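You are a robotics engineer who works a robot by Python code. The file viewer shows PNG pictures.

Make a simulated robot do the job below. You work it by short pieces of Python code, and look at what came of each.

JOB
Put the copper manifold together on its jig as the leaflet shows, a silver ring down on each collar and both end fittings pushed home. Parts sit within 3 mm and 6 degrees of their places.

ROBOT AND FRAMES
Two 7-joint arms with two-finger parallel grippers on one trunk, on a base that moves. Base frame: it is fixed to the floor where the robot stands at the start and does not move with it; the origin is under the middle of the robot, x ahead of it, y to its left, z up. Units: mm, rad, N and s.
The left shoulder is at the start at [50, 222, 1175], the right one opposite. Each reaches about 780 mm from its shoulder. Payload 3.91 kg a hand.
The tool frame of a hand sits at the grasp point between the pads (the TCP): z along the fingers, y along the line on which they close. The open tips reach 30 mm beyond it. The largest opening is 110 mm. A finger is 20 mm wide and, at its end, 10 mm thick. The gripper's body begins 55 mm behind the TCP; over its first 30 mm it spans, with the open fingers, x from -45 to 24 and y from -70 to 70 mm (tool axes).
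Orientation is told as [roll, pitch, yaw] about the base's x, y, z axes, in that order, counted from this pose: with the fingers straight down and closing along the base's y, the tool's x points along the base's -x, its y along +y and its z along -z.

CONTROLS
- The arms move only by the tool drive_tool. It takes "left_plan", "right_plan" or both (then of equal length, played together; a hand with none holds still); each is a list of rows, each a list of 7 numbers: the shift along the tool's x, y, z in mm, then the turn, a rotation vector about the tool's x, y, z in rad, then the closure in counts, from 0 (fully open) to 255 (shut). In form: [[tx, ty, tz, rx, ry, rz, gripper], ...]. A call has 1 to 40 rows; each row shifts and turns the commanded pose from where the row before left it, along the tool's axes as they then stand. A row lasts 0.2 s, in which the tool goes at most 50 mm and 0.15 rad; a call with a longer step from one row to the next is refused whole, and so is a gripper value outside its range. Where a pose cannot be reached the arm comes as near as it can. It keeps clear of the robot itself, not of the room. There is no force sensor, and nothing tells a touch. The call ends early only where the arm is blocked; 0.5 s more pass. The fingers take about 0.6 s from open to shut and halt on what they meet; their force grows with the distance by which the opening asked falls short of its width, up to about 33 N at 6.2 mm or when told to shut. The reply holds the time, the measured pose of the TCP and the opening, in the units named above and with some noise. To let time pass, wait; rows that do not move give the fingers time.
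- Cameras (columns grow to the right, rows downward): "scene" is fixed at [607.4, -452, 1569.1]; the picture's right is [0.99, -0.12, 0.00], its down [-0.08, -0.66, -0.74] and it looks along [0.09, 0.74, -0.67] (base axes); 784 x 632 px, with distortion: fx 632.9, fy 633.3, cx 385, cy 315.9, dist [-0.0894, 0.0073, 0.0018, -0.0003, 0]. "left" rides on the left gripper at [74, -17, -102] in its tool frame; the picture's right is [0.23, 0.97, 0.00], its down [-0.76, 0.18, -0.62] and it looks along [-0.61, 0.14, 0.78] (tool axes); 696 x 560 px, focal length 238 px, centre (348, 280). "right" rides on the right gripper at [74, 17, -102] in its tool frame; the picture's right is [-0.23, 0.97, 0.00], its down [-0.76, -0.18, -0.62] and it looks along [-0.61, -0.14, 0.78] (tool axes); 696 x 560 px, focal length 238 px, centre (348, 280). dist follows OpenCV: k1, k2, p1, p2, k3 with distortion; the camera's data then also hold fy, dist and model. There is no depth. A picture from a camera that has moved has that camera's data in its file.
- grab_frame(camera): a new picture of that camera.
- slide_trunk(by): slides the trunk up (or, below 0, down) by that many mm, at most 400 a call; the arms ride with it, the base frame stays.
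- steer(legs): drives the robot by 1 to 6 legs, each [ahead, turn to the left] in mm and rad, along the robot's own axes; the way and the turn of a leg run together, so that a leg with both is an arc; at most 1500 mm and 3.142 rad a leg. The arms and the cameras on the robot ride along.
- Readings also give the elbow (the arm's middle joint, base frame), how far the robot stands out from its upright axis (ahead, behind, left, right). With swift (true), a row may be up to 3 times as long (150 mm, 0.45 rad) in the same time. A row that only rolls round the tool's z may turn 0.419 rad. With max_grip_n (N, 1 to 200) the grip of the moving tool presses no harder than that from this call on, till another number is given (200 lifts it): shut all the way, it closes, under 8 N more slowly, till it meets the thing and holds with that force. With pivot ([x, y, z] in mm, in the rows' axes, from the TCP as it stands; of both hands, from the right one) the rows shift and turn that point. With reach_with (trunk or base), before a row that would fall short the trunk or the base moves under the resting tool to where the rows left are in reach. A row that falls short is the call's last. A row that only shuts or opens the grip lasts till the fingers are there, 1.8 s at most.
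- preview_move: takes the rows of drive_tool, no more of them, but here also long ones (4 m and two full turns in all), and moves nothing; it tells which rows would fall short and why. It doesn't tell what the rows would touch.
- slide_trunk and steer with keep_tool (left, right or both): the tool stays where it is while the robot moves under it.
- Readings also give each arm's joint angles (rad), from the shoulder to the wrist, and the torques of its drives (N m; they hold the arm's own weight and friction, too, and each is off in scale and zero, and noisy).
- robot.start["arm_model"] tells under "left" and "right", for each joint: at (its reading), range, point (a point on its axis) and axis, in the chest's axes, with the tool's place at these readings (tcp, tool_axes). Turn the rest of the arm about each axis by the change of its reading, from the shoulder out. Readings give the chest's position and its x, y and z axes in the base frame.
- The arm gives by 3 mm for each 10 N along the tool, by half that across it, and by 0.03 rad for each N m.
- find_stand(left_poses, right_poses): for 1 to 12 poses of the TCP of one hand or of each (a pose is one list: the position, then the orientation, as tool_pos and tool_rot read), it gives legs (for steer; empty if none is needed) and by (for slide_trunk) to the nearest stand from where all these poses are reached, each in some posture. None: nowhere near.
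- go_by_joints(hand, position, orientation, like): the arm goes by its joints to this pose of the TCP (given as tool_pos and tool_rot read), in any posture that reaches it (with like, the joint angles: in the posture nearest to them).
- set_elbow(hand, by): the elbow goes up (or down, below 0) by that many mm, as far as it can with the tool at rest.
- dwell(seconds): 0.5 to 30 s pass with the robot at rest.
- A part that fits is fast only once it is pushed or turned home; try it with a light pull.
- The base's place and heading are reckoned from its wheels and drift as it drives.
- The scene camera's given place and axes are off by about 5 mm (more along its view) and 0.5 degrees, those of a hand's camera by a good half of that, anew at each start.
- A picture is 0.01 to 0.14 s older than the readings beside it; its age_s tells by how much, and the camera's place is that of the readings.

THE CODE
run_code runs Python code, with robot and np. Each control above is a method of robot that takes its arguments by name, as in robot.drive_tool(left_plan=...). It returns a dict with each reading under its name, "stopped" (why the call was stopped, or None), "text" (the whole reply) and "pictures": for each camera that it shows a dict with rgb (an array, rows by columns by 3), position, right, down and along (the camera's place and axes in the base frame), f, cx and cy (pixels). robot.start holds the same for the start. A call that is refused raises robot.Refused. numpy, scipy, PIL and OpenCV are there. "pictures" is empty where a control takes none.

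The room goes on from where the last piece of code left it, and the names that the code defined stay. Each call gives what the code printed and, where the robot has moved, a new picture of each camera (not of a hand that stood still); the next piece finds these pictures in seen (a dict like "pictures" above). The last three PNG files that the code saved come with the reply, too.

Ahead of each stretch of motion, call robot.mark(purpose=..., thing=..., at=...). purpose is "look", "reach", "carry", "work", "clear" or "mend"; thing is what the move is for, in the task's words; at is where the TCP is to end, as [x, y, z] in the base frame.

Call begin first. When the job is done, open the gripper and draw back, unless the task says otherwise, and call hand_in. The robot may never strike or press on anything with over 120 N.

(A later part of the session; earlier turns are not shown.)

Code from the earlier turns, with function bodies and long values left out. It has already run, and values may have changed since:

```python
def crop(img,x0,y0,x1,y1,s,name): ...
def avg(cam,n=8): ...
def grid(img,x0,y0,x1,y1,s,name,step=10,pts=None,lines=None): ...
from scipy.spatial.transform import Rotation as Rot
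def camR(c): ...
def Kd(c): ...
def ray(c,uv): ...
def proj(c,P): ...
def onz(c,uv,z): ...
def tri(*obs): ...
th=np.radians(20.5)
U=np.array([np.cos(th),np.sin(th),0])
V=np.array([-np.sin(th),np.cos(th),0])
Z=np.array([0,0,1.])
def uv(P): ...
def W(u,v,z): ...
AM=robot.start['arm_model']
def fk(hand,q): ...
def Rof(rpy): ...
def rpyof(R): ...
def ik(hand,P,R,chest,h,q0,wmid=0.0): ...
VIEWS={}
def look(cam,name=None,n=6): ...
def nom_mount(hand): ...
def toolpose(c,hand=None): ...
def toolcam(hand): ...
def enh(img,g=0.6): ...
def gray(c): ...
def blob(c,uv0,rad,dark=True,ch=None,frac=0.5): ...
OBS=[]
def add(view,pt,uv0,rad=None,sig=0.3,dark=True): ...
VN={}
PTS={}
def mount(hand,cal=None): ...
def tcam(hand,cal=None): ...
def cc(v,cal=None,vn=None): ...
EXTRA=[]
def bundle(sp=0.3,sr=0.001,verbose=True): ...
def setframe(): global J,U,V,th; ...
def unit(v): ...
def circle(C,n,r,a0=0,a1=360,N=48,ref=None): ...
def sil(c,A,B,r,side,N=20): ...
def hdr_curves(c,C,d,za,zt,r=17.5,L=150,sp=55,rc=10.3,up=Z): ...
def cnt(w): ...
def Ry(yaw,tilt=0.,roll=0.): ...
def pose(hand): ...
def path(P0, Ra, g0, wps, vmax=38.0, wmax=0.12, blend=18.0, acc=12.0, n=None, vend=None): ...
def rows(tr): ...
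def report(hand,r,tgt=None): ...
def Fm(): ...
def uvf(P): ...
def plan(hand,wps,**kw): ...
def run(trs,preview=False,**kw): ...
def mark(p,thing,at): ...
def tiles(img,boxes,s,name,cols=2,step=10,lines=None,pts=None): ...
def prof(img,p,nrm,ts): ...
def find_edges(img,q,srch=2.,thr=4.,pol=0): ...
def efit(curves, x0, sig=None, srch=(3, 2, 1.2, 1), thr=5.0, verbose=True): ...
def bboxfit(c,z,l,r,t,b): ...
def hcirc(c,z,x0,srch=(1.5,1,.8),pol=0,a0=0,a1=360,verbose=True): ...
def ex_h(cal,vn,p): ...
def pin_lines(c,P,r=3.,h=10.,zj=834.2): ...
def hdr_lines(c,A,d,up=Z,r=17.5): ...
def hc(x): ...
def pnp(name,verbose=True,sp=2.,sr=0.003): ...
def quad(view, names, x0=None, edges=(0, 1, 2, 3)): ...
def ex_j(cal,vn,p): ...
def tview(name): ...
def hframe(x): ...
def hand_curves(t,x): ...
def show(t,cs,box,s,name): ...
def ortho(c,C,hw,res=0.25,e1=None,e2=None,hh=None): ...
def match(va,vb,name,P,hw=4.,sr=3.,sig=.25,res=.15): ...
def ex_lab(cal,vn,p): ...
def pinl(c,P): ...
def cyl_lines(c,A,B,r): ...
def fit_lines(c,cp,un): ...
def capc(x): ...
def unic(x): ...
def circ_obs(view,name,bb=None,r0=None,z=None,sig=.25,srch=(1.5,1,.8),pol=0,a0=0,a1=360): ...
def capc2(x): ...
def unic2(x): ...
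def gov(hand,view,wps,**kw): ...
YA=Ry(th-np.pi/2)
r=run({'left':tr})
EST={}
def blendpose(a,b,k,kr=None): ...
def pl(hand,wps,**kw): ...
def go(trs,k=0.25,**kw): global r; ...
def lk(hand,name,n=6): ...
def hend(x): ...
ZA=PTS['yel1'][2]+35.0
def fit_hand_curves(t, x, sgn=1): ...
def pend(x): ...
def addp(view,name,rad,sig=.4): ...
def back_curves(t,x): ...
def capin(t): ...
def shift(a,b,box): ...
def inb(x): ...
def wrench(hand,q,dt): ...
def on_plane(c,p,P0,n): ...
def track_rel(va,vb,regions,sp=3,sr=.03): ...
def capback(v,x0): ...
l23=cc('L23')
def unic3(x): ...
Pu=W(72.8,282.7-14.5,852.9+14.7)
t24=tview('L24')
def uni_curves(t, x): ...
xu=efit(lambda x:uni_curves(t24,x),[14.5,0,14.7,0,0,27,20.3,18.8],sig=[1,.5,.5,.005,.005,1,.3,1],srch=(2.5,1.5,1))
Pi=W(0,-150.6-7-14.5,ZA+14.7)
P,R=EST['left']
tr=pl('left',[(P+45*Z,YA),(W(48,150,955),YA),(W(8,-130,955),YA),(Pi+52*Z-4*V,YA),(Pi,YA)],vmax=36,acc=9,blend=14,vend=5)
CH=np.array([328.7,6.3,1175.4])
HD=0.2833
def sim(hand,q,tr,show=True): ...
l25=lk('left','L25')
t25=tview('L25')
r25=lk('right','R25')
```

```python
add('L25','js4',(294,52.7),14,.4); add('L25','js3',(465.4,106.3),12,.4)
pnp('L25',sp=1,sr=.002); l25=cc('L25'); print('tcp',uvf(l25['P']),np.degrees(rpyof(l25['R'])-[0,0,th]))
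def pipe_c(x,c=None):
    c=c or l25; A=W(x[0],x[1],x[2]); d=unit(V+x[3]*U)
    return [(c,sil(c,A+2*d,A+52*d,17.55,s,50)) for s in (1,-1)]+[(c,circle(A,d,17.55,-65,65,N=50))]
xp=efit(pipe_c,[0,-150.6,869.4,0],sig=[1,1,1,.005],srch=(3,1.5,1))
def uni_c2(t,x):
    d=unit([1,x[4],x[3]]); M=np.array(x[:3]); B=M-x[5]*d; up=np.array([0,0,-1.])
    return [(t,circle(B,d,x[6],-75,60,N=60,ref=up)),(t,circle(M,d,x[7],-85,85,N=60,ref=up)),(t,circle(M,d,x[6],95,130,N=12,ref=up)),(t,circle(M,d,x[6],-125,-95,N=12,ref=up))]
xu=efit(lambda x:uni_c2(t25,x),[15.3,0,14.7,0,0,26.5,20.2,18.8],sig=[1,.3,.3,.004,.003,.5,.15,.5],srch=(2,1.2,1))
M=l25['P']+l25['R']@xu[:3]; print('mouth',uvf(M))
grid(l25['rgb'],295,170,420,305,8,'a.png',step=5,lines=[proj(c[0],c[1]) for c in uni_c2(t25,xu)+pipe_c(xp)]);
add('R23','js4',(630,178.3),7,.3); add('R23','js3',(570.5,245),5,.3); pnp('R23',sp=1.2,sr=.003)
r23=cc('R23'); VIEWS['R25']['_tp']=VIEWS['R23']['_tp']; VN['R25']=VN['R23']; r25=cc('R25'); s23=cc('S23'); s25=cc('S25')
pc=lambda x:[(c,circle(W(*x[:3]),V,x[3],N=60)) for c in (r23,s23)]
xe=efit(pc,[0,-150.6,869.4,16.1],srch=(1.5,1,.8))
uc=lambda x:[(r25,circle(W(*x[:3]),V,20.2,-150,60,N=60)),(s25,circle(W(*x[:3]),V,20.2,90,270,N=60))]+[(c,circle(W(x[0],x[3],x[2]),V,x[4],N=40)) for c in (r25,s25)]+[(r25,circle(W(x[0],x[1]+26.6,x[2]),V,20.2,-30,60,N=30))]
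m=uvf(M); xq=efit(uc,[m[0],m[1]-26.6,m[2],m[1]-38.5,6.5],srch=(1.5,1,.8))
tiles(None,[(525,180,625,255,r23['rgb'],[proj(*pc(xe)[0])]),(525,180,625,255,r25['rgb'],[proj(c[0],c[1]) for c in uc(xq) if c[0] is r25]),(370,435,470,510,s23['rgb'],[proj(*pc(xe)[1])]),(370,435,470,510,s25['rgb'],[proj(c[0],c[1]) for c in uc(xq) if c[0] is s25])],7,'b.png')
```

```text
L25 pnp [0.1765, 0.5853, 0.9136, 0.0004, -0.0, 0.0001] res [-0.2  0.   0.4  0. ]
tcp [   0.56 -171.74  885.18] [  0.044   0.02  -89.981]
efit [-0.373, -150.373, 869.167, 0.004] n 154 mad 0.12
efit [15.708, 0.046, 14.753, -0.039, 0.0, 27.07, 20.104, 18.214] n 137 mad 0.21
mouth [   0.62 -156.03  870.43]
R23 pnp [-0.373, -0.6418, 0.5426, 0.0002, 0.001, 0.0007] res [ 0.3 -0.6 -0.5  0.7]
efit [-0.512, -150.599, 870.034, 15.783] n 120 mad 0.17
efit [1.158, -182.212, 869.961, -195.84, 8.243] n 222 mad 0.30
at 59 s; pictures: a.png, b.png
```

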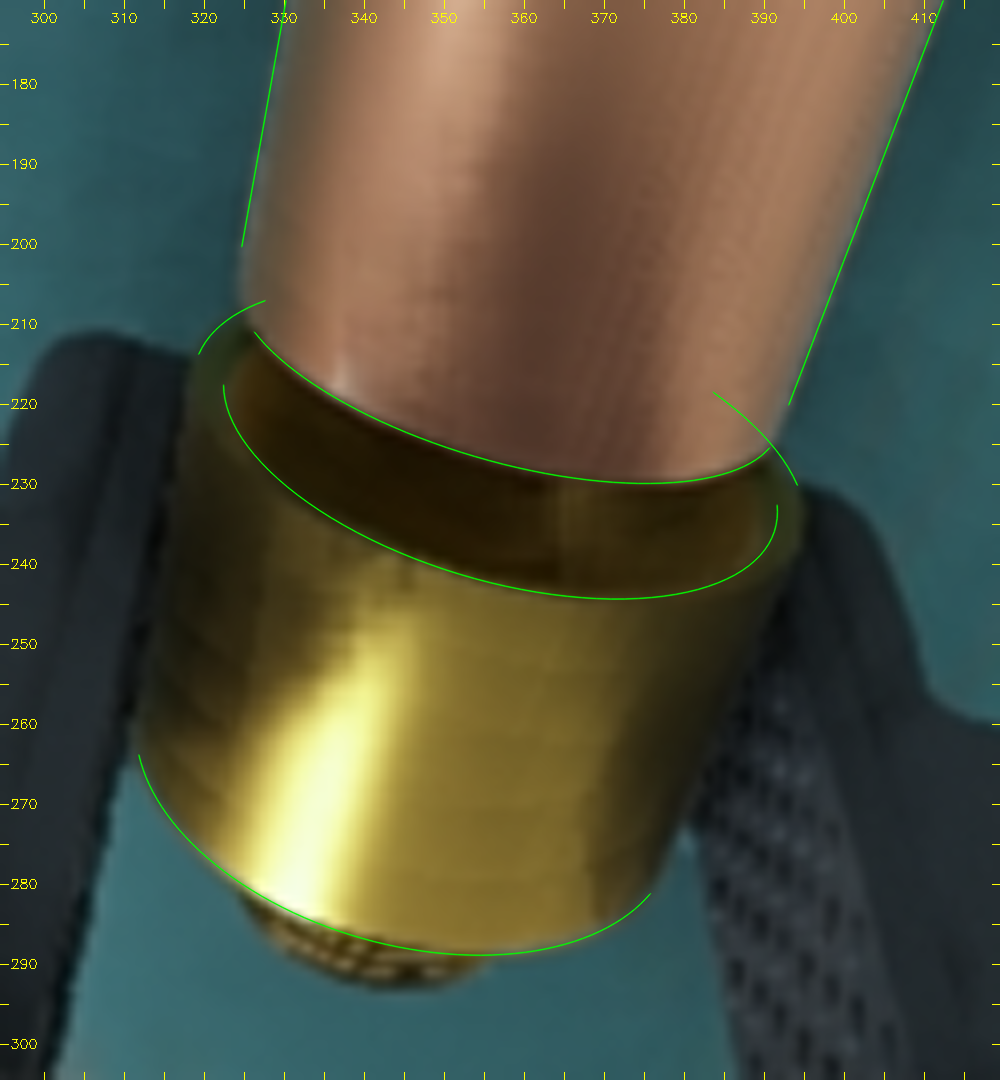

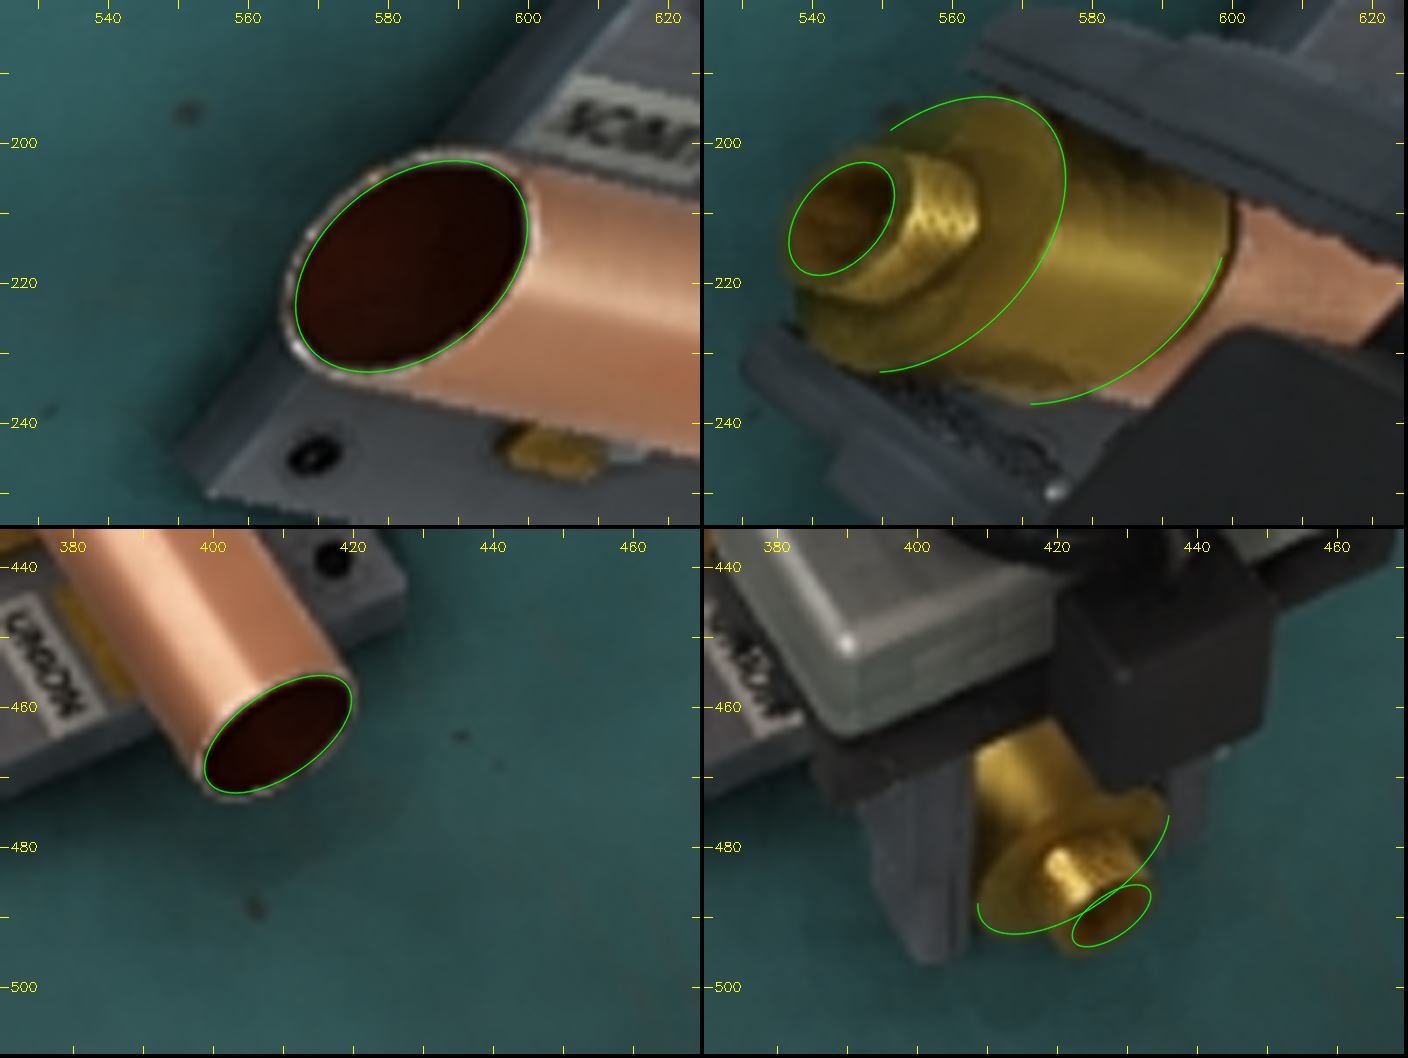

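```python
EST['left']=(l25['P'].copy(),l25['R'].copy()); P,R=EST['left']
dl=-1.1*U-0.9*Z; base25=np.array(r['left_joint torques'])
mark('work','union (end fitting)',P+dl+31*V)
tr=pl('left',[(P+dl+2.5*V,YA),(P+dl+11.5*V,YA)],vmax=4,acc=2.5,blend=0)
go({'left':tr},k=0)
l26=lk('left','L26'); t26=tview('L26')
addp('L26','js4',15);addp('L26','js3',12); pnp('L26',sp=1.5,sr=.003); l26=cc('L26'); print('cmd',uvf(tr[-1][0]),'tcp',uvf(l26['P']),np.degrees(rpyof(l26['R'])-[0,0,th]))
print('union in hand',shift('L25','L26',(318,255,378,296)),wrench('left',r['left_joint angles'],np.array(r['left_joint torques'])-base25))
```

```text
5 rows; stopped: None clock 60.5
left uvz [  -0.2  -162.06  883.42] rpy-th [ -0.23   0.17 -90.03] w 40.1 elbow [ -25.   123.3 1069.4] q [ 1.2  -0.07 -1.5   1.43  1.2  -1.61 -0.03] err(uvz) [ 0.34 -1.82 -0.86] rot [ 0.17  0.23 -0.02] tq [15.67, -0.94, 3.73, 1.73, -0.28, -0.23, 0.04]
L26 pnp [0.3687, -1.6151, 0.0288, -0.0003, -0.0001, -0.0001] res [-0.   0.  -0.   0.1]
cmd [  -0.54 -160.24  884.28] tcp [  -0.73 -161.89  884.31] [ -0.003  -0.018 -90.006]
union in hand (0.0, 0.0, 1.0) (array([-0.1,  1.8, -1.7]), array([-0.05, -0.16,  0.03]))
at 60 s; pictures: scene, left
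```

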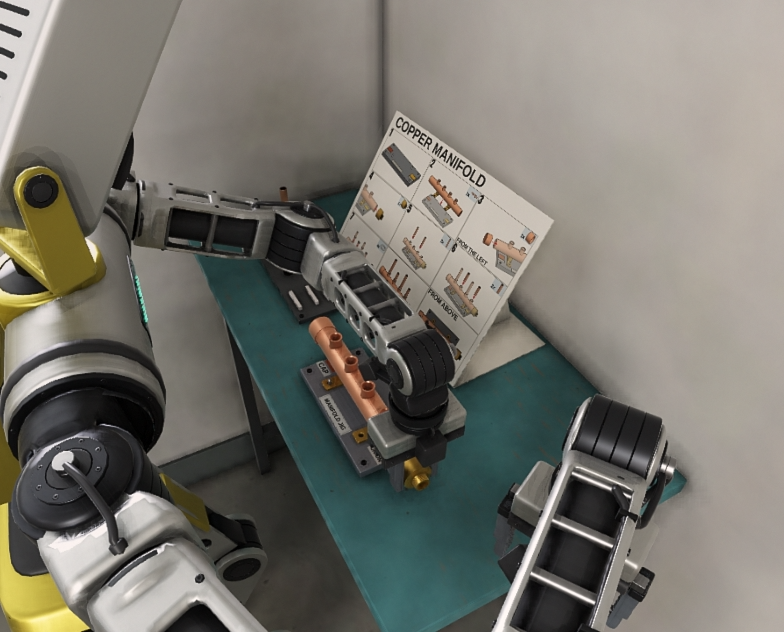

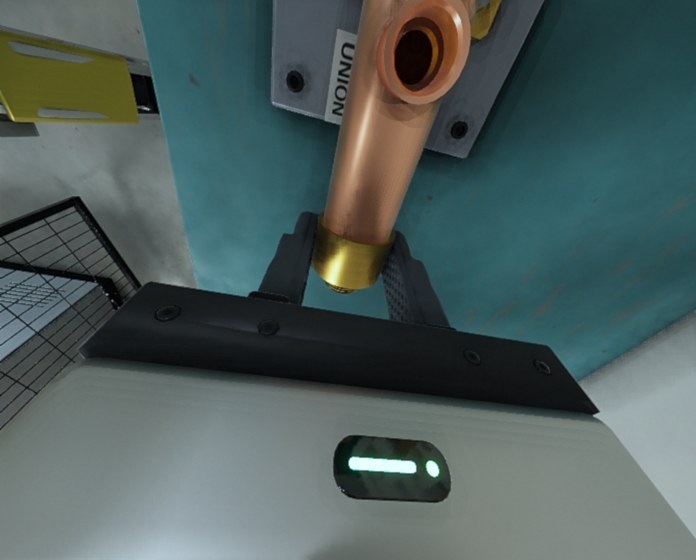

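```python
EST['left']=(l26['P'].copy(),l26['R'].copy()); P,R=EST['left']
tr=pl('left',[(P+5*V+.2*U,YA),(P+27*V+.3*U,YA)],vmax=5,acc=2.5,blend=0)
mark('work','union (end fitting)',P+22.5*V)
go({'left':tr},k=0)
l27=lk('left','L27'); t27=tview('L27'); VN['L27']=np.r_[-4.5*V,0,0,0]
addp('L27','js4',13);addp('L27','js3',11); pnp('L27',sp=3,sr=.006); l27=cc('L27'); print('cmd',uvf(tr[-1][0]),'tcp',uvf(l27['P']),np.degrees(rpyof(l27['R'])-[0,0,th]))
print('union in hand',shift('L25','L27',(318,255,378,296)),wrench('left',r['left_joint angles'],np.array(r['left_joint torques'])-base25))
x=hcirc(l27,ZA+33.1,[*W(0,-83.5,0)[:2],10.35],srch=(4,2,1)); print('collar 4',uvf([x[0],x[1],ZA+33.1]),'mouth',uvf(l27['P']+l27['R']@[15.5,0,14.7]))
look('scene','S27',8); s27=cc('S27')
print('cap in scene',shift('S23','S27',(306,314,328,336)),'collar1',shift('S23','S27',(327,330,343,350)))
grid(l27['rgb'],250,40,500,310,4,'a.png',lines=[proj(l27,circle([x[0],x[1],ZA+33.1],Z,x[2]))]);
```

```text
8 rows; stopped: None clock 62.2
left uvz [  -0.92 -138.98  885.2 ] rpy-th [ -0.23  -0.29 -89.96] w 40.1 elbow [ -20.8  150.  1068.4] q [ 1.21  0.02 -1.51  1.54  1.21 -1.6  -0.01] err(uvz) [-0.49 -4.1   0.89] rot [-0.29  0.23  0.04] tq [14.52, 0.91, 2.95, 2.28, 0.69, -2.34, 0.07]
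L27 pnp [0.9592, -4.1952, 0.3758, -0.0008, -0.0002, -0.0004] res [ 0.   0.  -0.   0.1]
cmd [  -0.43 -134.89  884.31] tcp [  -0.94 -139.16  884.68] [ -0.004  -0.045 -90.022]
union in hand (0.0, 0.0, 1.0) (array([-4.4, 11.8,  2.5]), array([0.12, 0.01, 0.06]))
efit [684.93, 83.137, 10.372] n 58 mad 0.12
collar 4 [ -0.64 -83.51 902.4 ] mouth [  -0.94 -123.67  869.97]
cap in scene (-0.125, -0.5, 0.97) collar1 (-0.375, -0.5, 0.96)
at 62 s; pictures: scene, left, a.png
```

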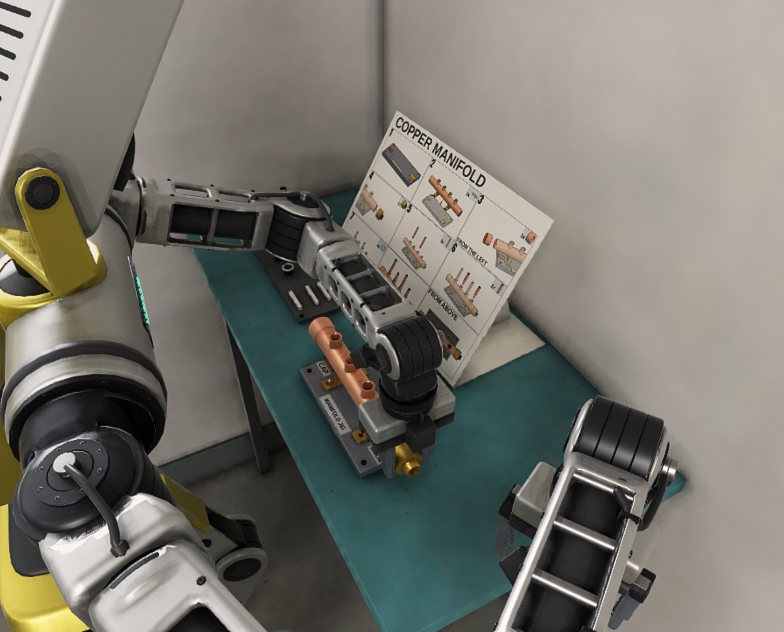

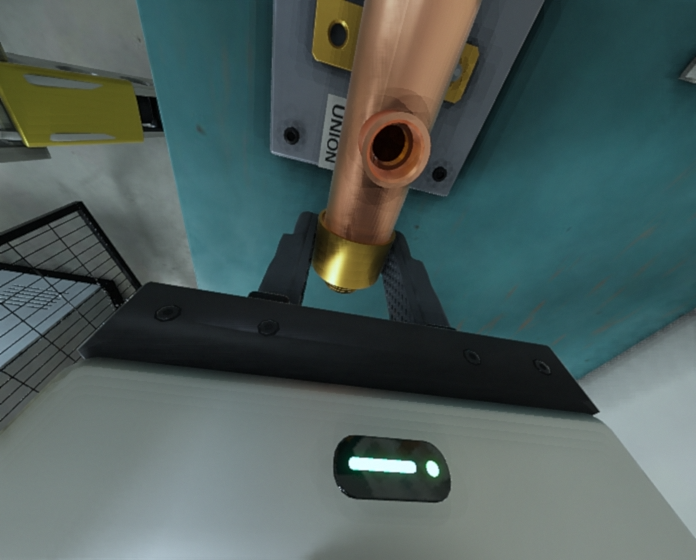

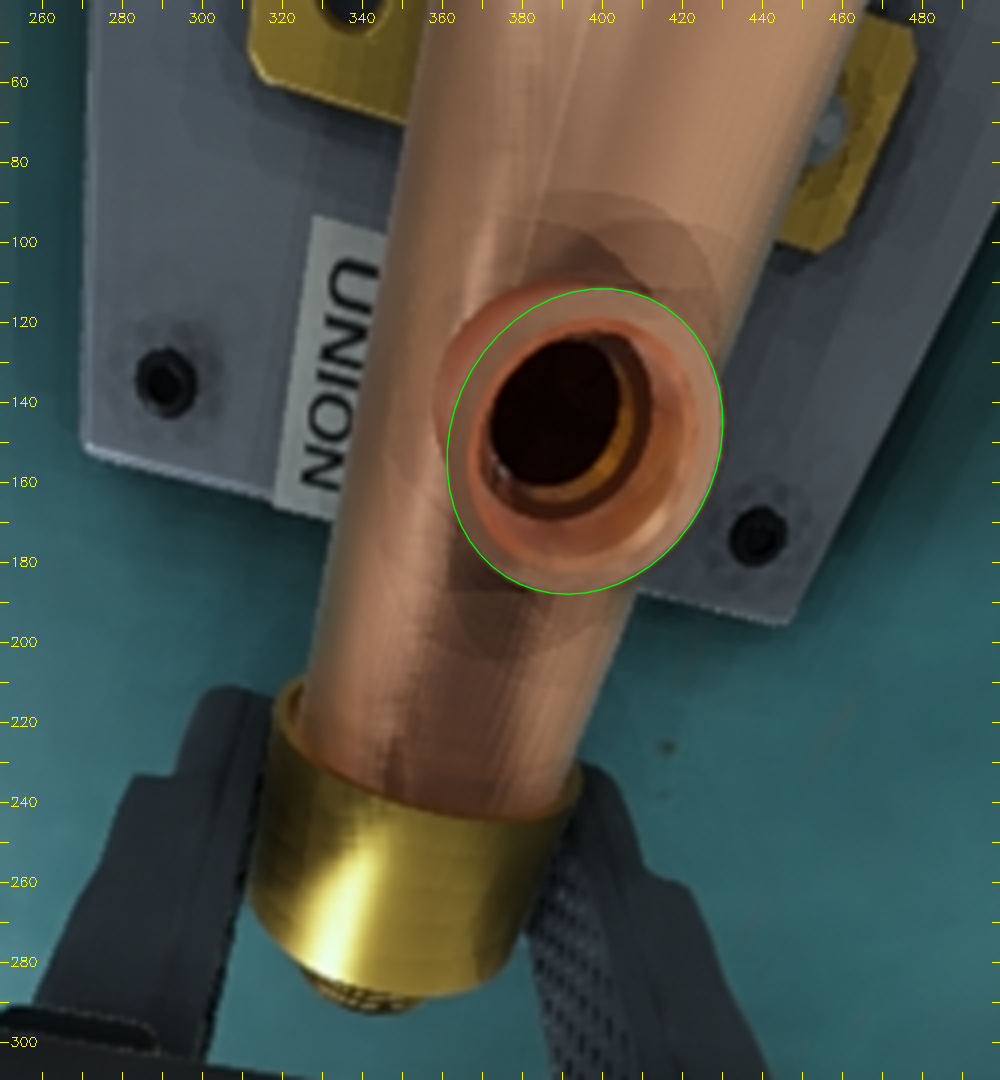

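```python
Y0=Ry(th)
P,R=EST['left']
mark('clear','union (end fitting)',P-3*V)
go({'left':[(P,R,255),(P,R,cnt(52))]},k=0)
l28=lk('left','L28'); addp('L28','js4',13);addp('L28','js3',11); pnp('L28',sp=2,sr=.003); l28=cc('L28'); EST['left']=(l28['P'].copy(),l28['R'].copy())
P,R=EST['left']; print(uvf(P))
T1=PTS['tt1'].copy()
tr=pl('left',[(P+62*Z,R),(W(15,0,975),Ry(th-np.radians(65)),cnt(42)),(T1+62*Z-30*V,Y0,cnt(30)),(T1+42*Z,Y0)],vmax=42,acc=11,blend=16,wmax=.14,vend=7)
sim('left',r['left_joint angles'],tr)
run({'left':tr},preview=True)
# socket depth from the close picture of collar 4
cx=np.array([x[0],x[1],0]); zc=ZA+33.1
grid(l27['rgb'],355,105,440,195,10,'a.png',step=5,lines=[proj(l27,circle(cx+(zc-d)*Z,Z,rr)) for d,rr in ((0,8.35),(10,7.85),(14,7.85))]);
```

```text
1 rows; stopped: None clock 63.0
left uvz [  -0.65 -134.43  883.9 ] rpy-th [  0.08   0.1  -90.03] w 52.0 elbow [ -19.8  150.5 1069.4] q [ 1.21  0.03 -1.52  1.55  1.21 -1.61 -0.  ] err(uvz) [-0.22  0.46 -0.41] rot [ 0.1  -0.08 -0.03] tq [17.07, -1.94, 4.41, 1.62, -0.03, -0.06, -0.01]
L28 pnp [-1.7416, 0.8545, -0.3743, 0.0001, 0.0002, -0.0001] res [-0.  -0.1 -0.   0. ]
[  -1.78 -133.5   883.93]
[  -1.8 -133.5  890. ] [ 1.22  0.03 -1.51  1.56  1.22 -1.62  0.  ] elbow [ -19.8  154.5 1073.4]
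[   1.9 -104.5  952.1] [ 1.3   0.12 -1.4   1.7   1.32 -1.74  0.12] elbow [ -10.3  180.6 1098.9]
[ 17.4  12.5 974.9] [ 1.28  0.49 -1.29  1.96  1.39 -1.8   0.38] elbow [ -29.8  290.5 1103.5]
[ 38.6 127.5 977.5] [ 1.23  0.85 -1.19  2.04  1.42 -1.77  0.5 ] elbow [ -85.7  382.2 1112.5]
[ 59.9 242.4 979.8] [ 1.19  1.14 -1.13  1.94  1.46 -1.71  0.53] elbow [-149.4  437.4 1130.9]
[ 74.4 327.8 976.6] [ 1.16  1.28 -1.11  1.78  1.47 -1.66  0.52] elbow [-183.1  456.  1142.3]
[ 75.2 354.8 961.5] [ 1.13  1.31 -1.12  1.72  1.46 -1.61  0.44] elbow [-193.4  460.2 1143.1]
19 rows every row is in reach
at 63 s; pictures: scene, left, a.png
```

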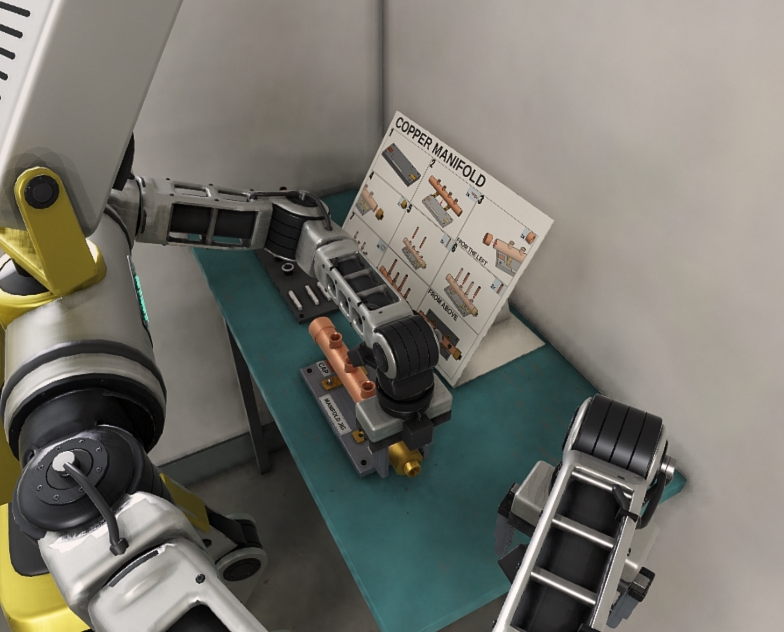

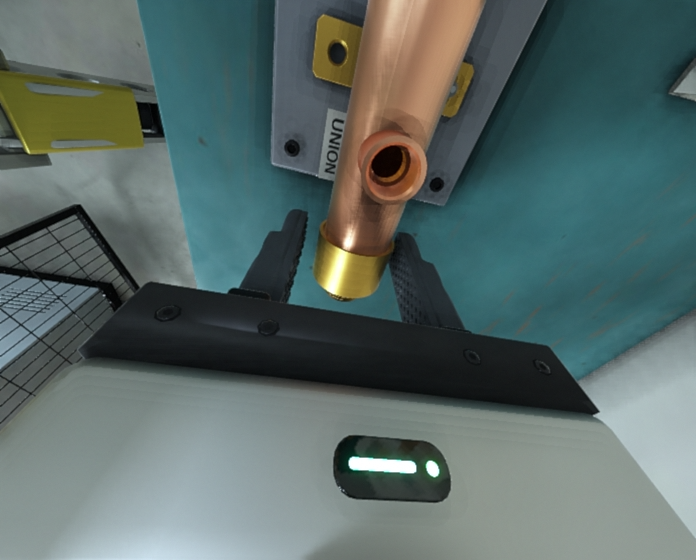

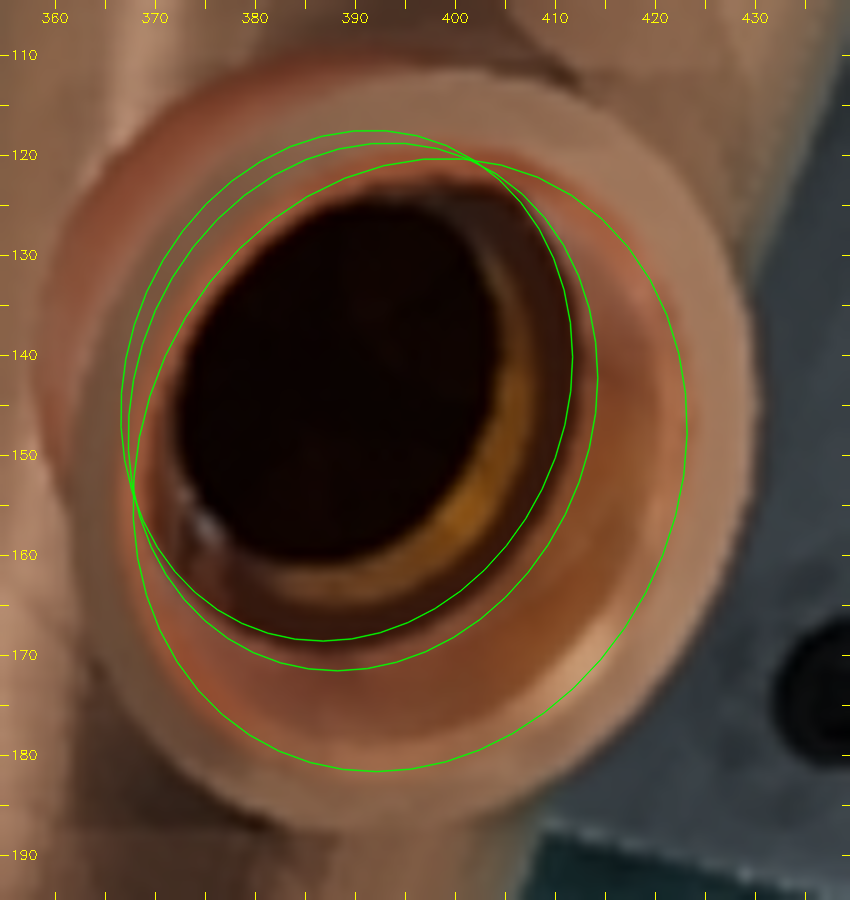

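```python
def uw(x,c):
    M=W(*x[:3]); return [(c,circle(M-26.9*V,V,20.15,-70,60,N=50)),(c,circle(M,V,20.15,85,120,N=12)),(c,circle(M,V,20.15,-120,-85,N=12)),(c,circle(M,V,19.2,-70,70,N=50))]+[(c,sil(c,M-2*V,M-25*V,20.15,s,20)) for s in (1,-1)]
xw=efit(lambda x:uw(x,l28),[-0.7,-123.7,869],sig=[1,2,.3],srch=(3,1.5,1))
x=hcirc(l28,ZA+33.1,[*W(0,-83.5,0)[:2],10.35],srch=(4,2,1)); print('collar 4',uvf([x[0],x[1],ZA+33.1]))
mark('reach','long tube',T1)
go({'left':tr})
l29=lk('left','L29'); look('scene','S29',10)
grid(l29['rgb'],130,0,620,330,2.5,'a.png',pts=proj(l29,[PTS[k] for k in ('ts1','ts2','ts3','ring1','ring2','ring3','ring4','tt1','tt2','tt3')]));
grid(VIEWS['S29']['rgb'],285,305,445,490,6,'b.png');
```

```text
efit [-0.277, -124.384, 868.798] n 163 mad 0.25
efit [685.125, 83.526, 10.344] n 60 mad 0.13
collar 4 [ -0.32 -83.21 902.4 ]
19 rows; stopped: None clock 67.2
left uvz [ 76.81 354.33 960.38] rpy-th [ 0.13 -0.03  0.1 ] w 30.5 elbow [-194.   459.9 1141.1] q [ 1.12  1.31 -1.12  1.72  1.46 -1.6   0.44] err(uvz) [ 1.66 -0.51 -1.09] rot [ 0.13 -0.03  0.1 ] tq [11.36, 2.22, 4.58, 0.82, -0.14, 0.06, 0.08]
at 67 s; pictures: scene, left, a.png, b.png
```

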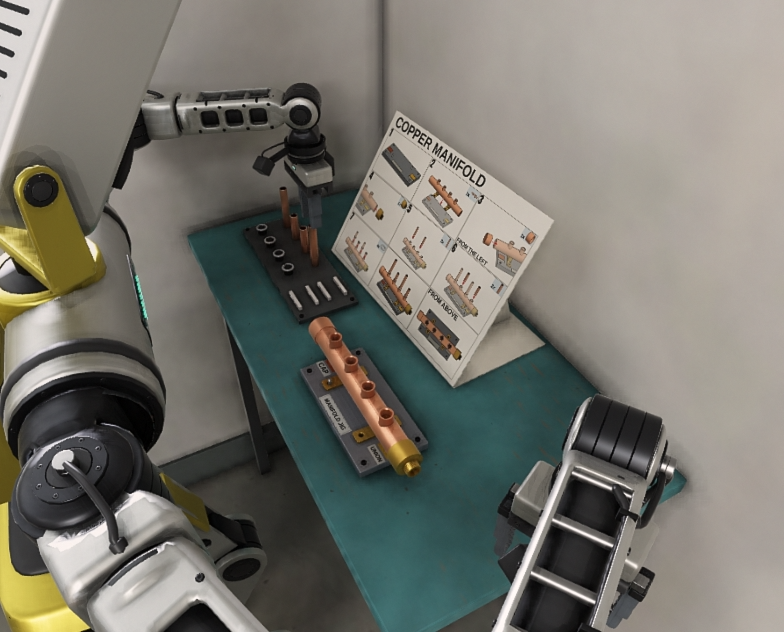

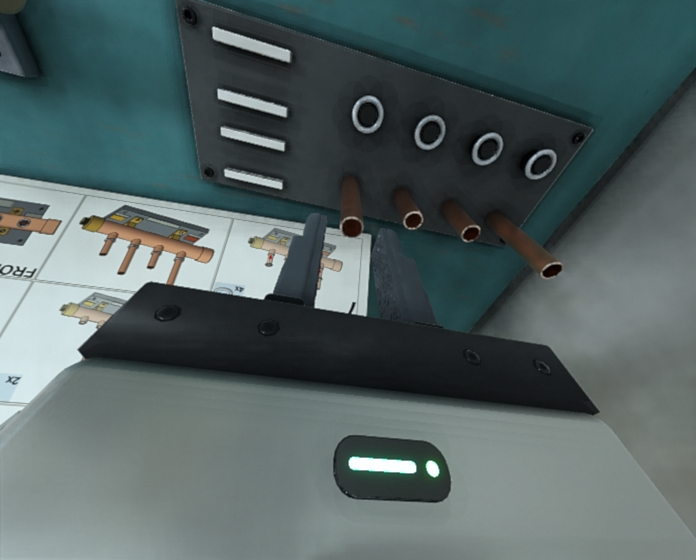

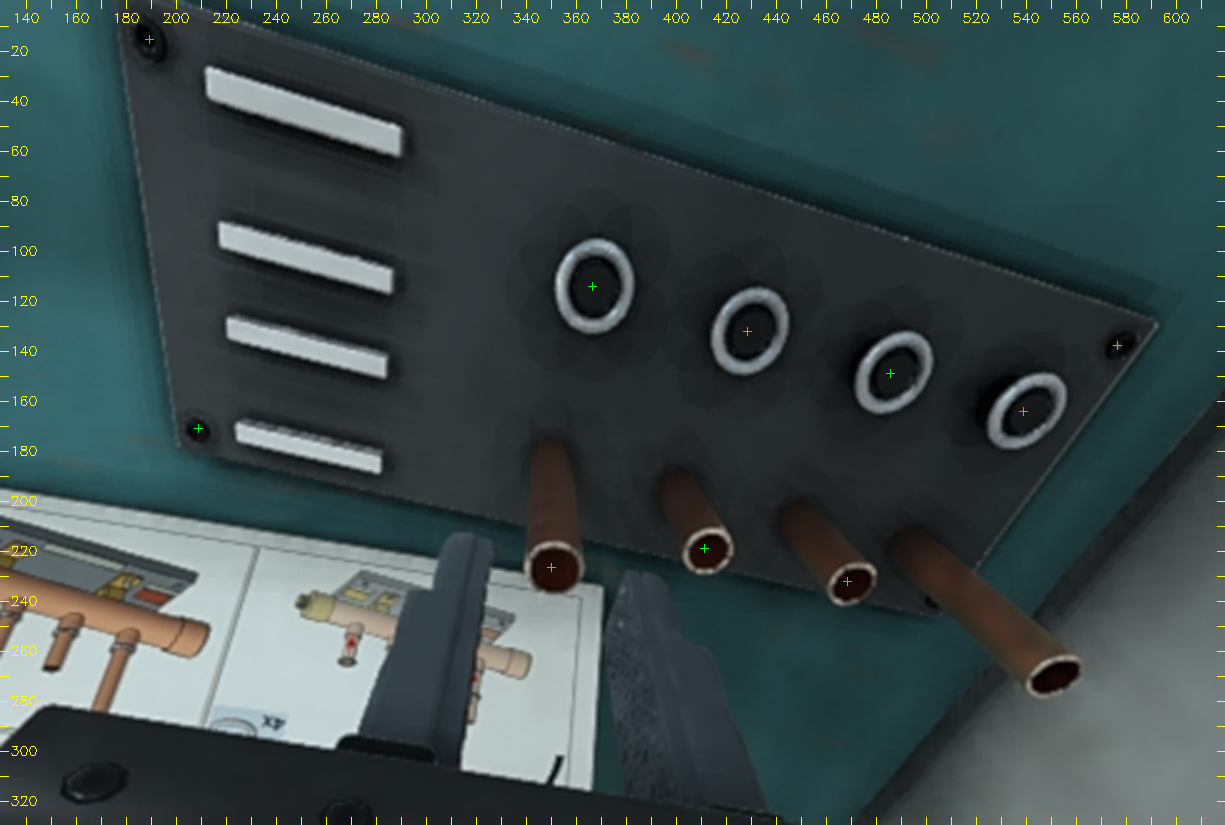

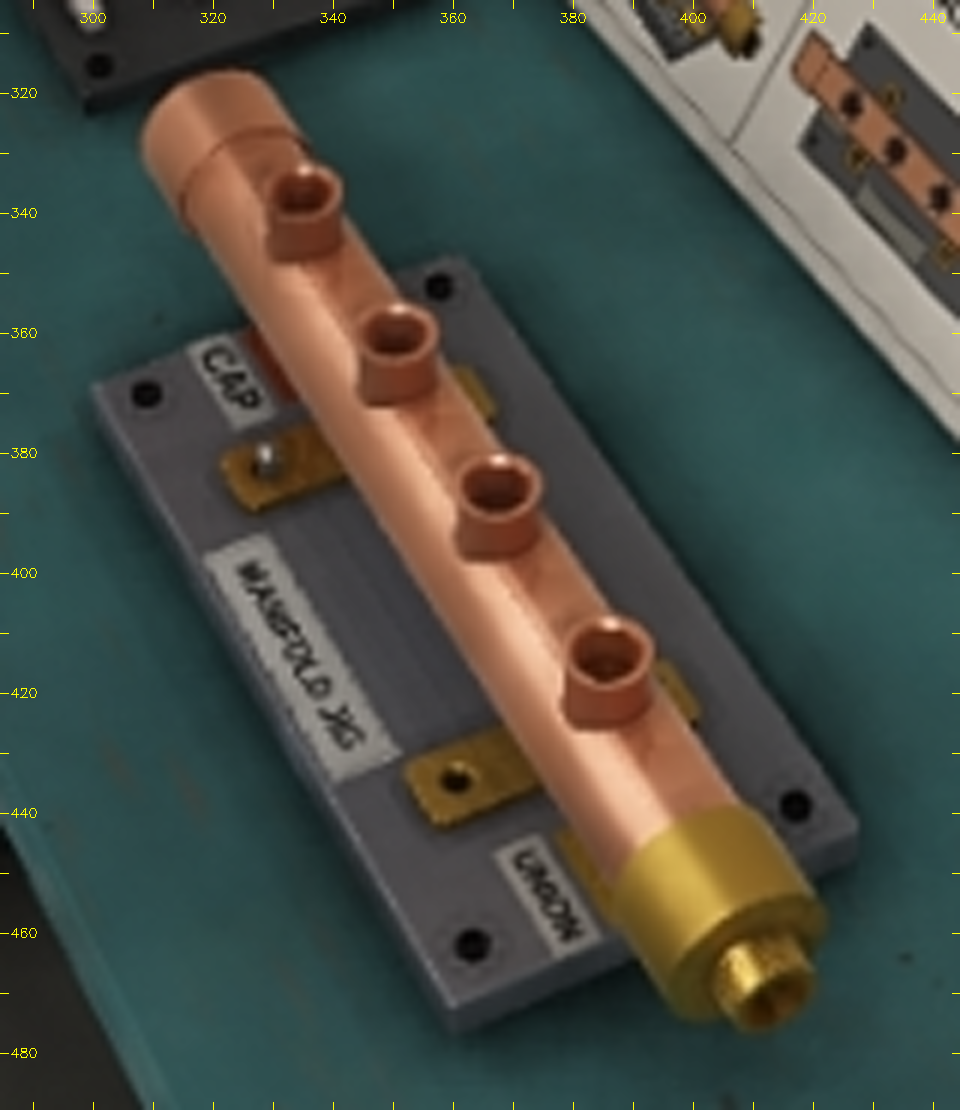

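```python
addp('L29','ts1',10,.5); addp('L29','ts2',7,.4); addp('L29','ts3',7,.4)
PTS['tt4']=onz(l29,(551.3,269.8),919.5); add('S0','tt4',(282.6,188.3),None,.45)
ls=[circ_obs('L29','ring%d'%i,r0=11.6,srch=(2,1.2,1)) for i in (1,2,3,4)]
for n,p in dict(tt1=(351.5,226.3),tt2=(412.7,219.8),tt3=(470.5,233.2),tt4=(551.3,269.8)).items():
    q=onz(l29,p,PTS[n][2]); x=hcirc(l29,q[2],[q[0],q[1],6.3],srch=(.8,.7,.7),verbose=False); add('L29',n,proj(l29,[x[0],x[1],q[2]])[0],None,.3); print(n,x[2],proj(l29,[x[0],x[1],q[2]])); ls.append(proj(l29,circle([x[0],x[1],q[2]],Z,x[2])))
def ex_t(cal,vn,p): return np.array([p['tt1'][2]-p['tt4'][2],p['tt2'][2]-p['tt3'][2]])/.15
EXTRA[:]=[ex_h,ex_j,ex_lab,ex_t]
OBS[:]=[o for o in OBS if o[0] not in ('L13','L12','L26','L27','L28','L10') and not (o[0]=='L23' and o[1]=='tt1')]
bundle(sp=0.8,sr=0.002,verbose=1); setframe(); l29=cc('L29')
for k in ('ring1','ring2','ring3','ring4','tt1','tt2','tt3','tt4','ts1','ts2','ts3','yel1'): print(k,uvf(PTS[k]))
print('tcp',uvf(l29['P']),np.degrees(rpyof(l29['R'])-[0,0,th]))
grid(l29['rgb'],330,85,575,290,5,'a.png',lines=ls+[proj(l29,circle(PTS['tt%d'%i]*[1,1,0]+830*Z,Z,7.5)) for i in (1,2,3,4)]);
```

```text
L29 ring1 [ 20.28 355.48 843.63] r 11.57
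L29 ring2 [ 20.22 405.7  843.64] r 11.56
L29 ring3 [ 20.2  455.94 843.64] r 11.65
L29 ring4 [ 20.19 506.19 843.62] r 11.71
tt1 6.436856448200829 [[351.335 227.965]]
tt2 5.97204446231079 [[412.867 220.261]]
tt3 5.899058255074369 [[470.461 233.349]]
tt4 6.069551019734799 [[551.676 270.446]]
L0 rms 0.16 []
L1 rms 0.15 []
L11 rms 0.18 []
L23 rms 0.12 []
L25 rms 0.12 []
L29 rms 0.14 []
L9 rms 0.15 []
R0 rms 0.04 []
R1 rms 0.13 []
R2 rms 0.26 []
R23 rms 0.17 []
R4 rms 0.08 []
R5 rms 0.14 []
R6 rms 0.11 []
R7 rms 0.12 []
S0 rms 0.11 []
left tips [ 0.2  0.3  0.1  0.5  0.1 -0.3  0.   0.1] scr [-0.2 -0.   0.2 -0.2  0.1  0.1 -0.2 -0. ]
right tips [-0.1 -0.   0.4 -1.3  0.5  0.2 -0.1  0.2] scr [-0.   0.1  0.   0.3  0.  -0.1 -0.1 -0.1]
left [-6.0314, -0.2487, 3.5657, -0.0037, -0.0058, -0.0007] +- [0.3816, 0.232, 0.8906, 0.0011, 0.0018, 0.0012]
right [-1.48, 0.0883, 3.1127, 0.0017, -0.0004, 0.0013] +- [0.3801, 0.217, 0.89, 0.001, 0.0014, 0.0011]
scene [4.5185, -4.7712, 0.1414, -0.0003, 0.0024, -0.0139] +- [2.2779, 1.2208, 2.4336, 0.0019, 0.0028, 0.0011]
odo [3.6225, 0.9491, -0.0041] +- [1.2689, 1.6421, 0.0024]
grip [23.1821, -64.0476, 25.2635, 46.0195, 29.8213, 55.8267, 9.7981] +- [0.4285, 0.8476, 0.2489, 0.4412, 0.6897, 0.2695, 0.1294]
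L0 [0.1506, 0.2006, 0.3215, 0.0004, -0.0007, 0.0003]
L1 [-0.6844, 0.2546, 0.1706, -0.0015, 0.0002, 0.0008]
L11 [-0.2446, -0.6464, 0.2064, 0.0001, -0.0002, -0.0008]
L23 [0.0909, 0.9239, -0.4442, 0.0003, -0.0002, -0.0024]
L25 [0.228, 0.2961, 0.7092, 0.0004, -0.0001, 0.0004]
L29 [-0.0493, -0.7443, -0.7066, 0.0001, 0.0006, -0.0003]
L9 [0.0495, -0.7797, 0.0523, -0.0006, -0.0001, 0.0015]
R0 [-0.0628, -0.1759, -0.0739, -0.0004, 0.0004, -0.0003]
R1 [0.0094, 0.5271, 0.1517, 0.0006, -0.0004, 0.0018]
R2 [-0.5338, -0.0076, -0.5739, 0.0001, -0.0008, 0.0006]
R23 [-0.2909, -0.2868, 0.2575, 0.0001, 0.0006, 0.0005]
R4 [0.3387, -0.1357, 0.1038, 0.0004, 0.0004, 0.0007]
R5 [0.8314, -0.0297, -0.3447, -0.0014, -0.0011, -0.0023]
R6 [-0.1547, -0.0122, -0.106, 0.0004, 0.0004, -0.0015]
R7 [0.2966, 0.673, 0.2333, 0.0004, -0.0001, -0.0001]
J [657.271 161.901   0.   ] 835.3408969074443 19.716267294395646
ring1 [ 19.78 354.72 844.51]
ring2 [ 19.83 404.71 844.51]
ring3 [ 19.88 454.71 844.53]
ring4 [ 19.91 504.73 844.49]
tt1 [ 75.35 354.95 919.79]
tt2 [ 74.65 404.58 885.58]
tt3 [ 74.67 454.49 885.59]
tt4 [ 75.21 505.62 919.79]
ts1 [ -3.87 228.95 830.83]
ts2 [ 93.75 229.01 830.89]
ts3 [ -4.   531.07 830.88]
yel1 [-11.97 -78.   834.67]
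tcp [ 75.55 354.03 960.49] [ 0.049  0.025 -0.015]
at 67 s; pictures: a.png
```

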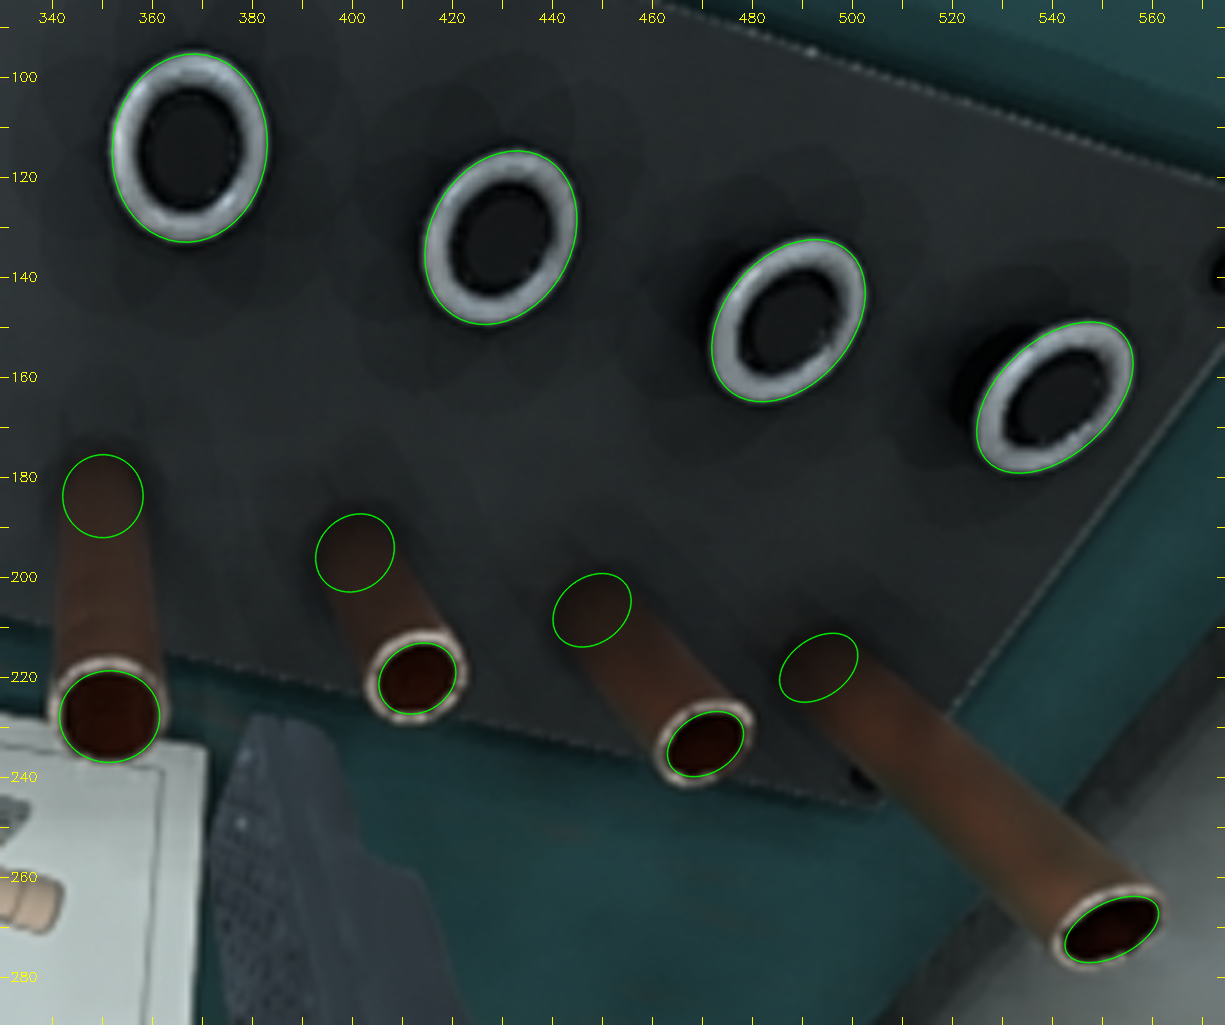

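```python
ZA=PTS['yel1'][2]+35.0; ZC=ZA+33.1; print(ZA,ZC)
EST['left']=(l29['P'].copy(),l29['R'].copy())
Pt=W(74.8,354.8,919)
tr=pl('left',[(Pt+25*Z,Y0),(Pt,Y0)],vmax=18,acc=8,blend=5); tr+=[(Pt,Y0,255)]
mark('reach','long tube',Pt)
go({'left':tr})
l30=lk('left','L30',4); print('w',r['left_gripper_width'])
if 11<r['left_gripper_width']<17:
    P,R=EST['left']; Ph=W(0,84.6,1005)
    tr=pl('left',[(P+62*Z,Y0),(W(45,250,1016),Y0),(Ph+12*Z+14*V+3*U,Y0),(Ph,Y0)],vmax=34,acc=9,blend=13,vend=5)
    mark('carry','long tube',W(0,84.6,979))
    go({'left':tr})
    l31=lk('left','L31'); look('scene','S31',8)
    grid(l31['rgb'],180,40,500,320,4,'a.png',lines=[proj(l31,circle(W(0,84.6-56*k,ZC),Z,10.35)) for k in range(3)]+[proj(l31,circle(l31['P']-89*Z,Z,7.5))],pts=proj(l31,[PTS[k] for k in ('js1','js2','lm1','lm2','sp2','sp4','ts1')]));
```

```text
869.6700803601192 902.7700803601192
6 rows; stopped: None clock 68.9
left uvz [ 75.05 355.5  918.64] rpy-th [ 0.21 -0.06 -0.06] w 14.0 elbow [-193.1  458.6 1135.3] q [ 1.06  1.3  -1.18  1.7   1.43 -1.48  0.44] err(uvz) [ 0.25  0.7  -0.36] rot [ 0.21 -0.06 -0.03] tq [11.94, 3.06, 4.52, 0.96, -0.04, -0.05, 0.04]
w 14.0
16 rows; stopped: None clock 72.5
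left uvz [   3.17   84.77 1006.77] rpy-th [-0.15  0.14 -0.05] w 14.0 elbow [ -63.1  362.2 1134.6] q [ 1.37  0.76 -1.27  2.14  1.54 -1.78  1.41] err(uvz) [3.17 0.17 1.77] rot [-0.15  0.14 -0.03] tq [14.11, -0.01, 4.09, 0.27, -0.1, 0.05, -0.05]
at 72 s; pictures: scene, left, a.png
```

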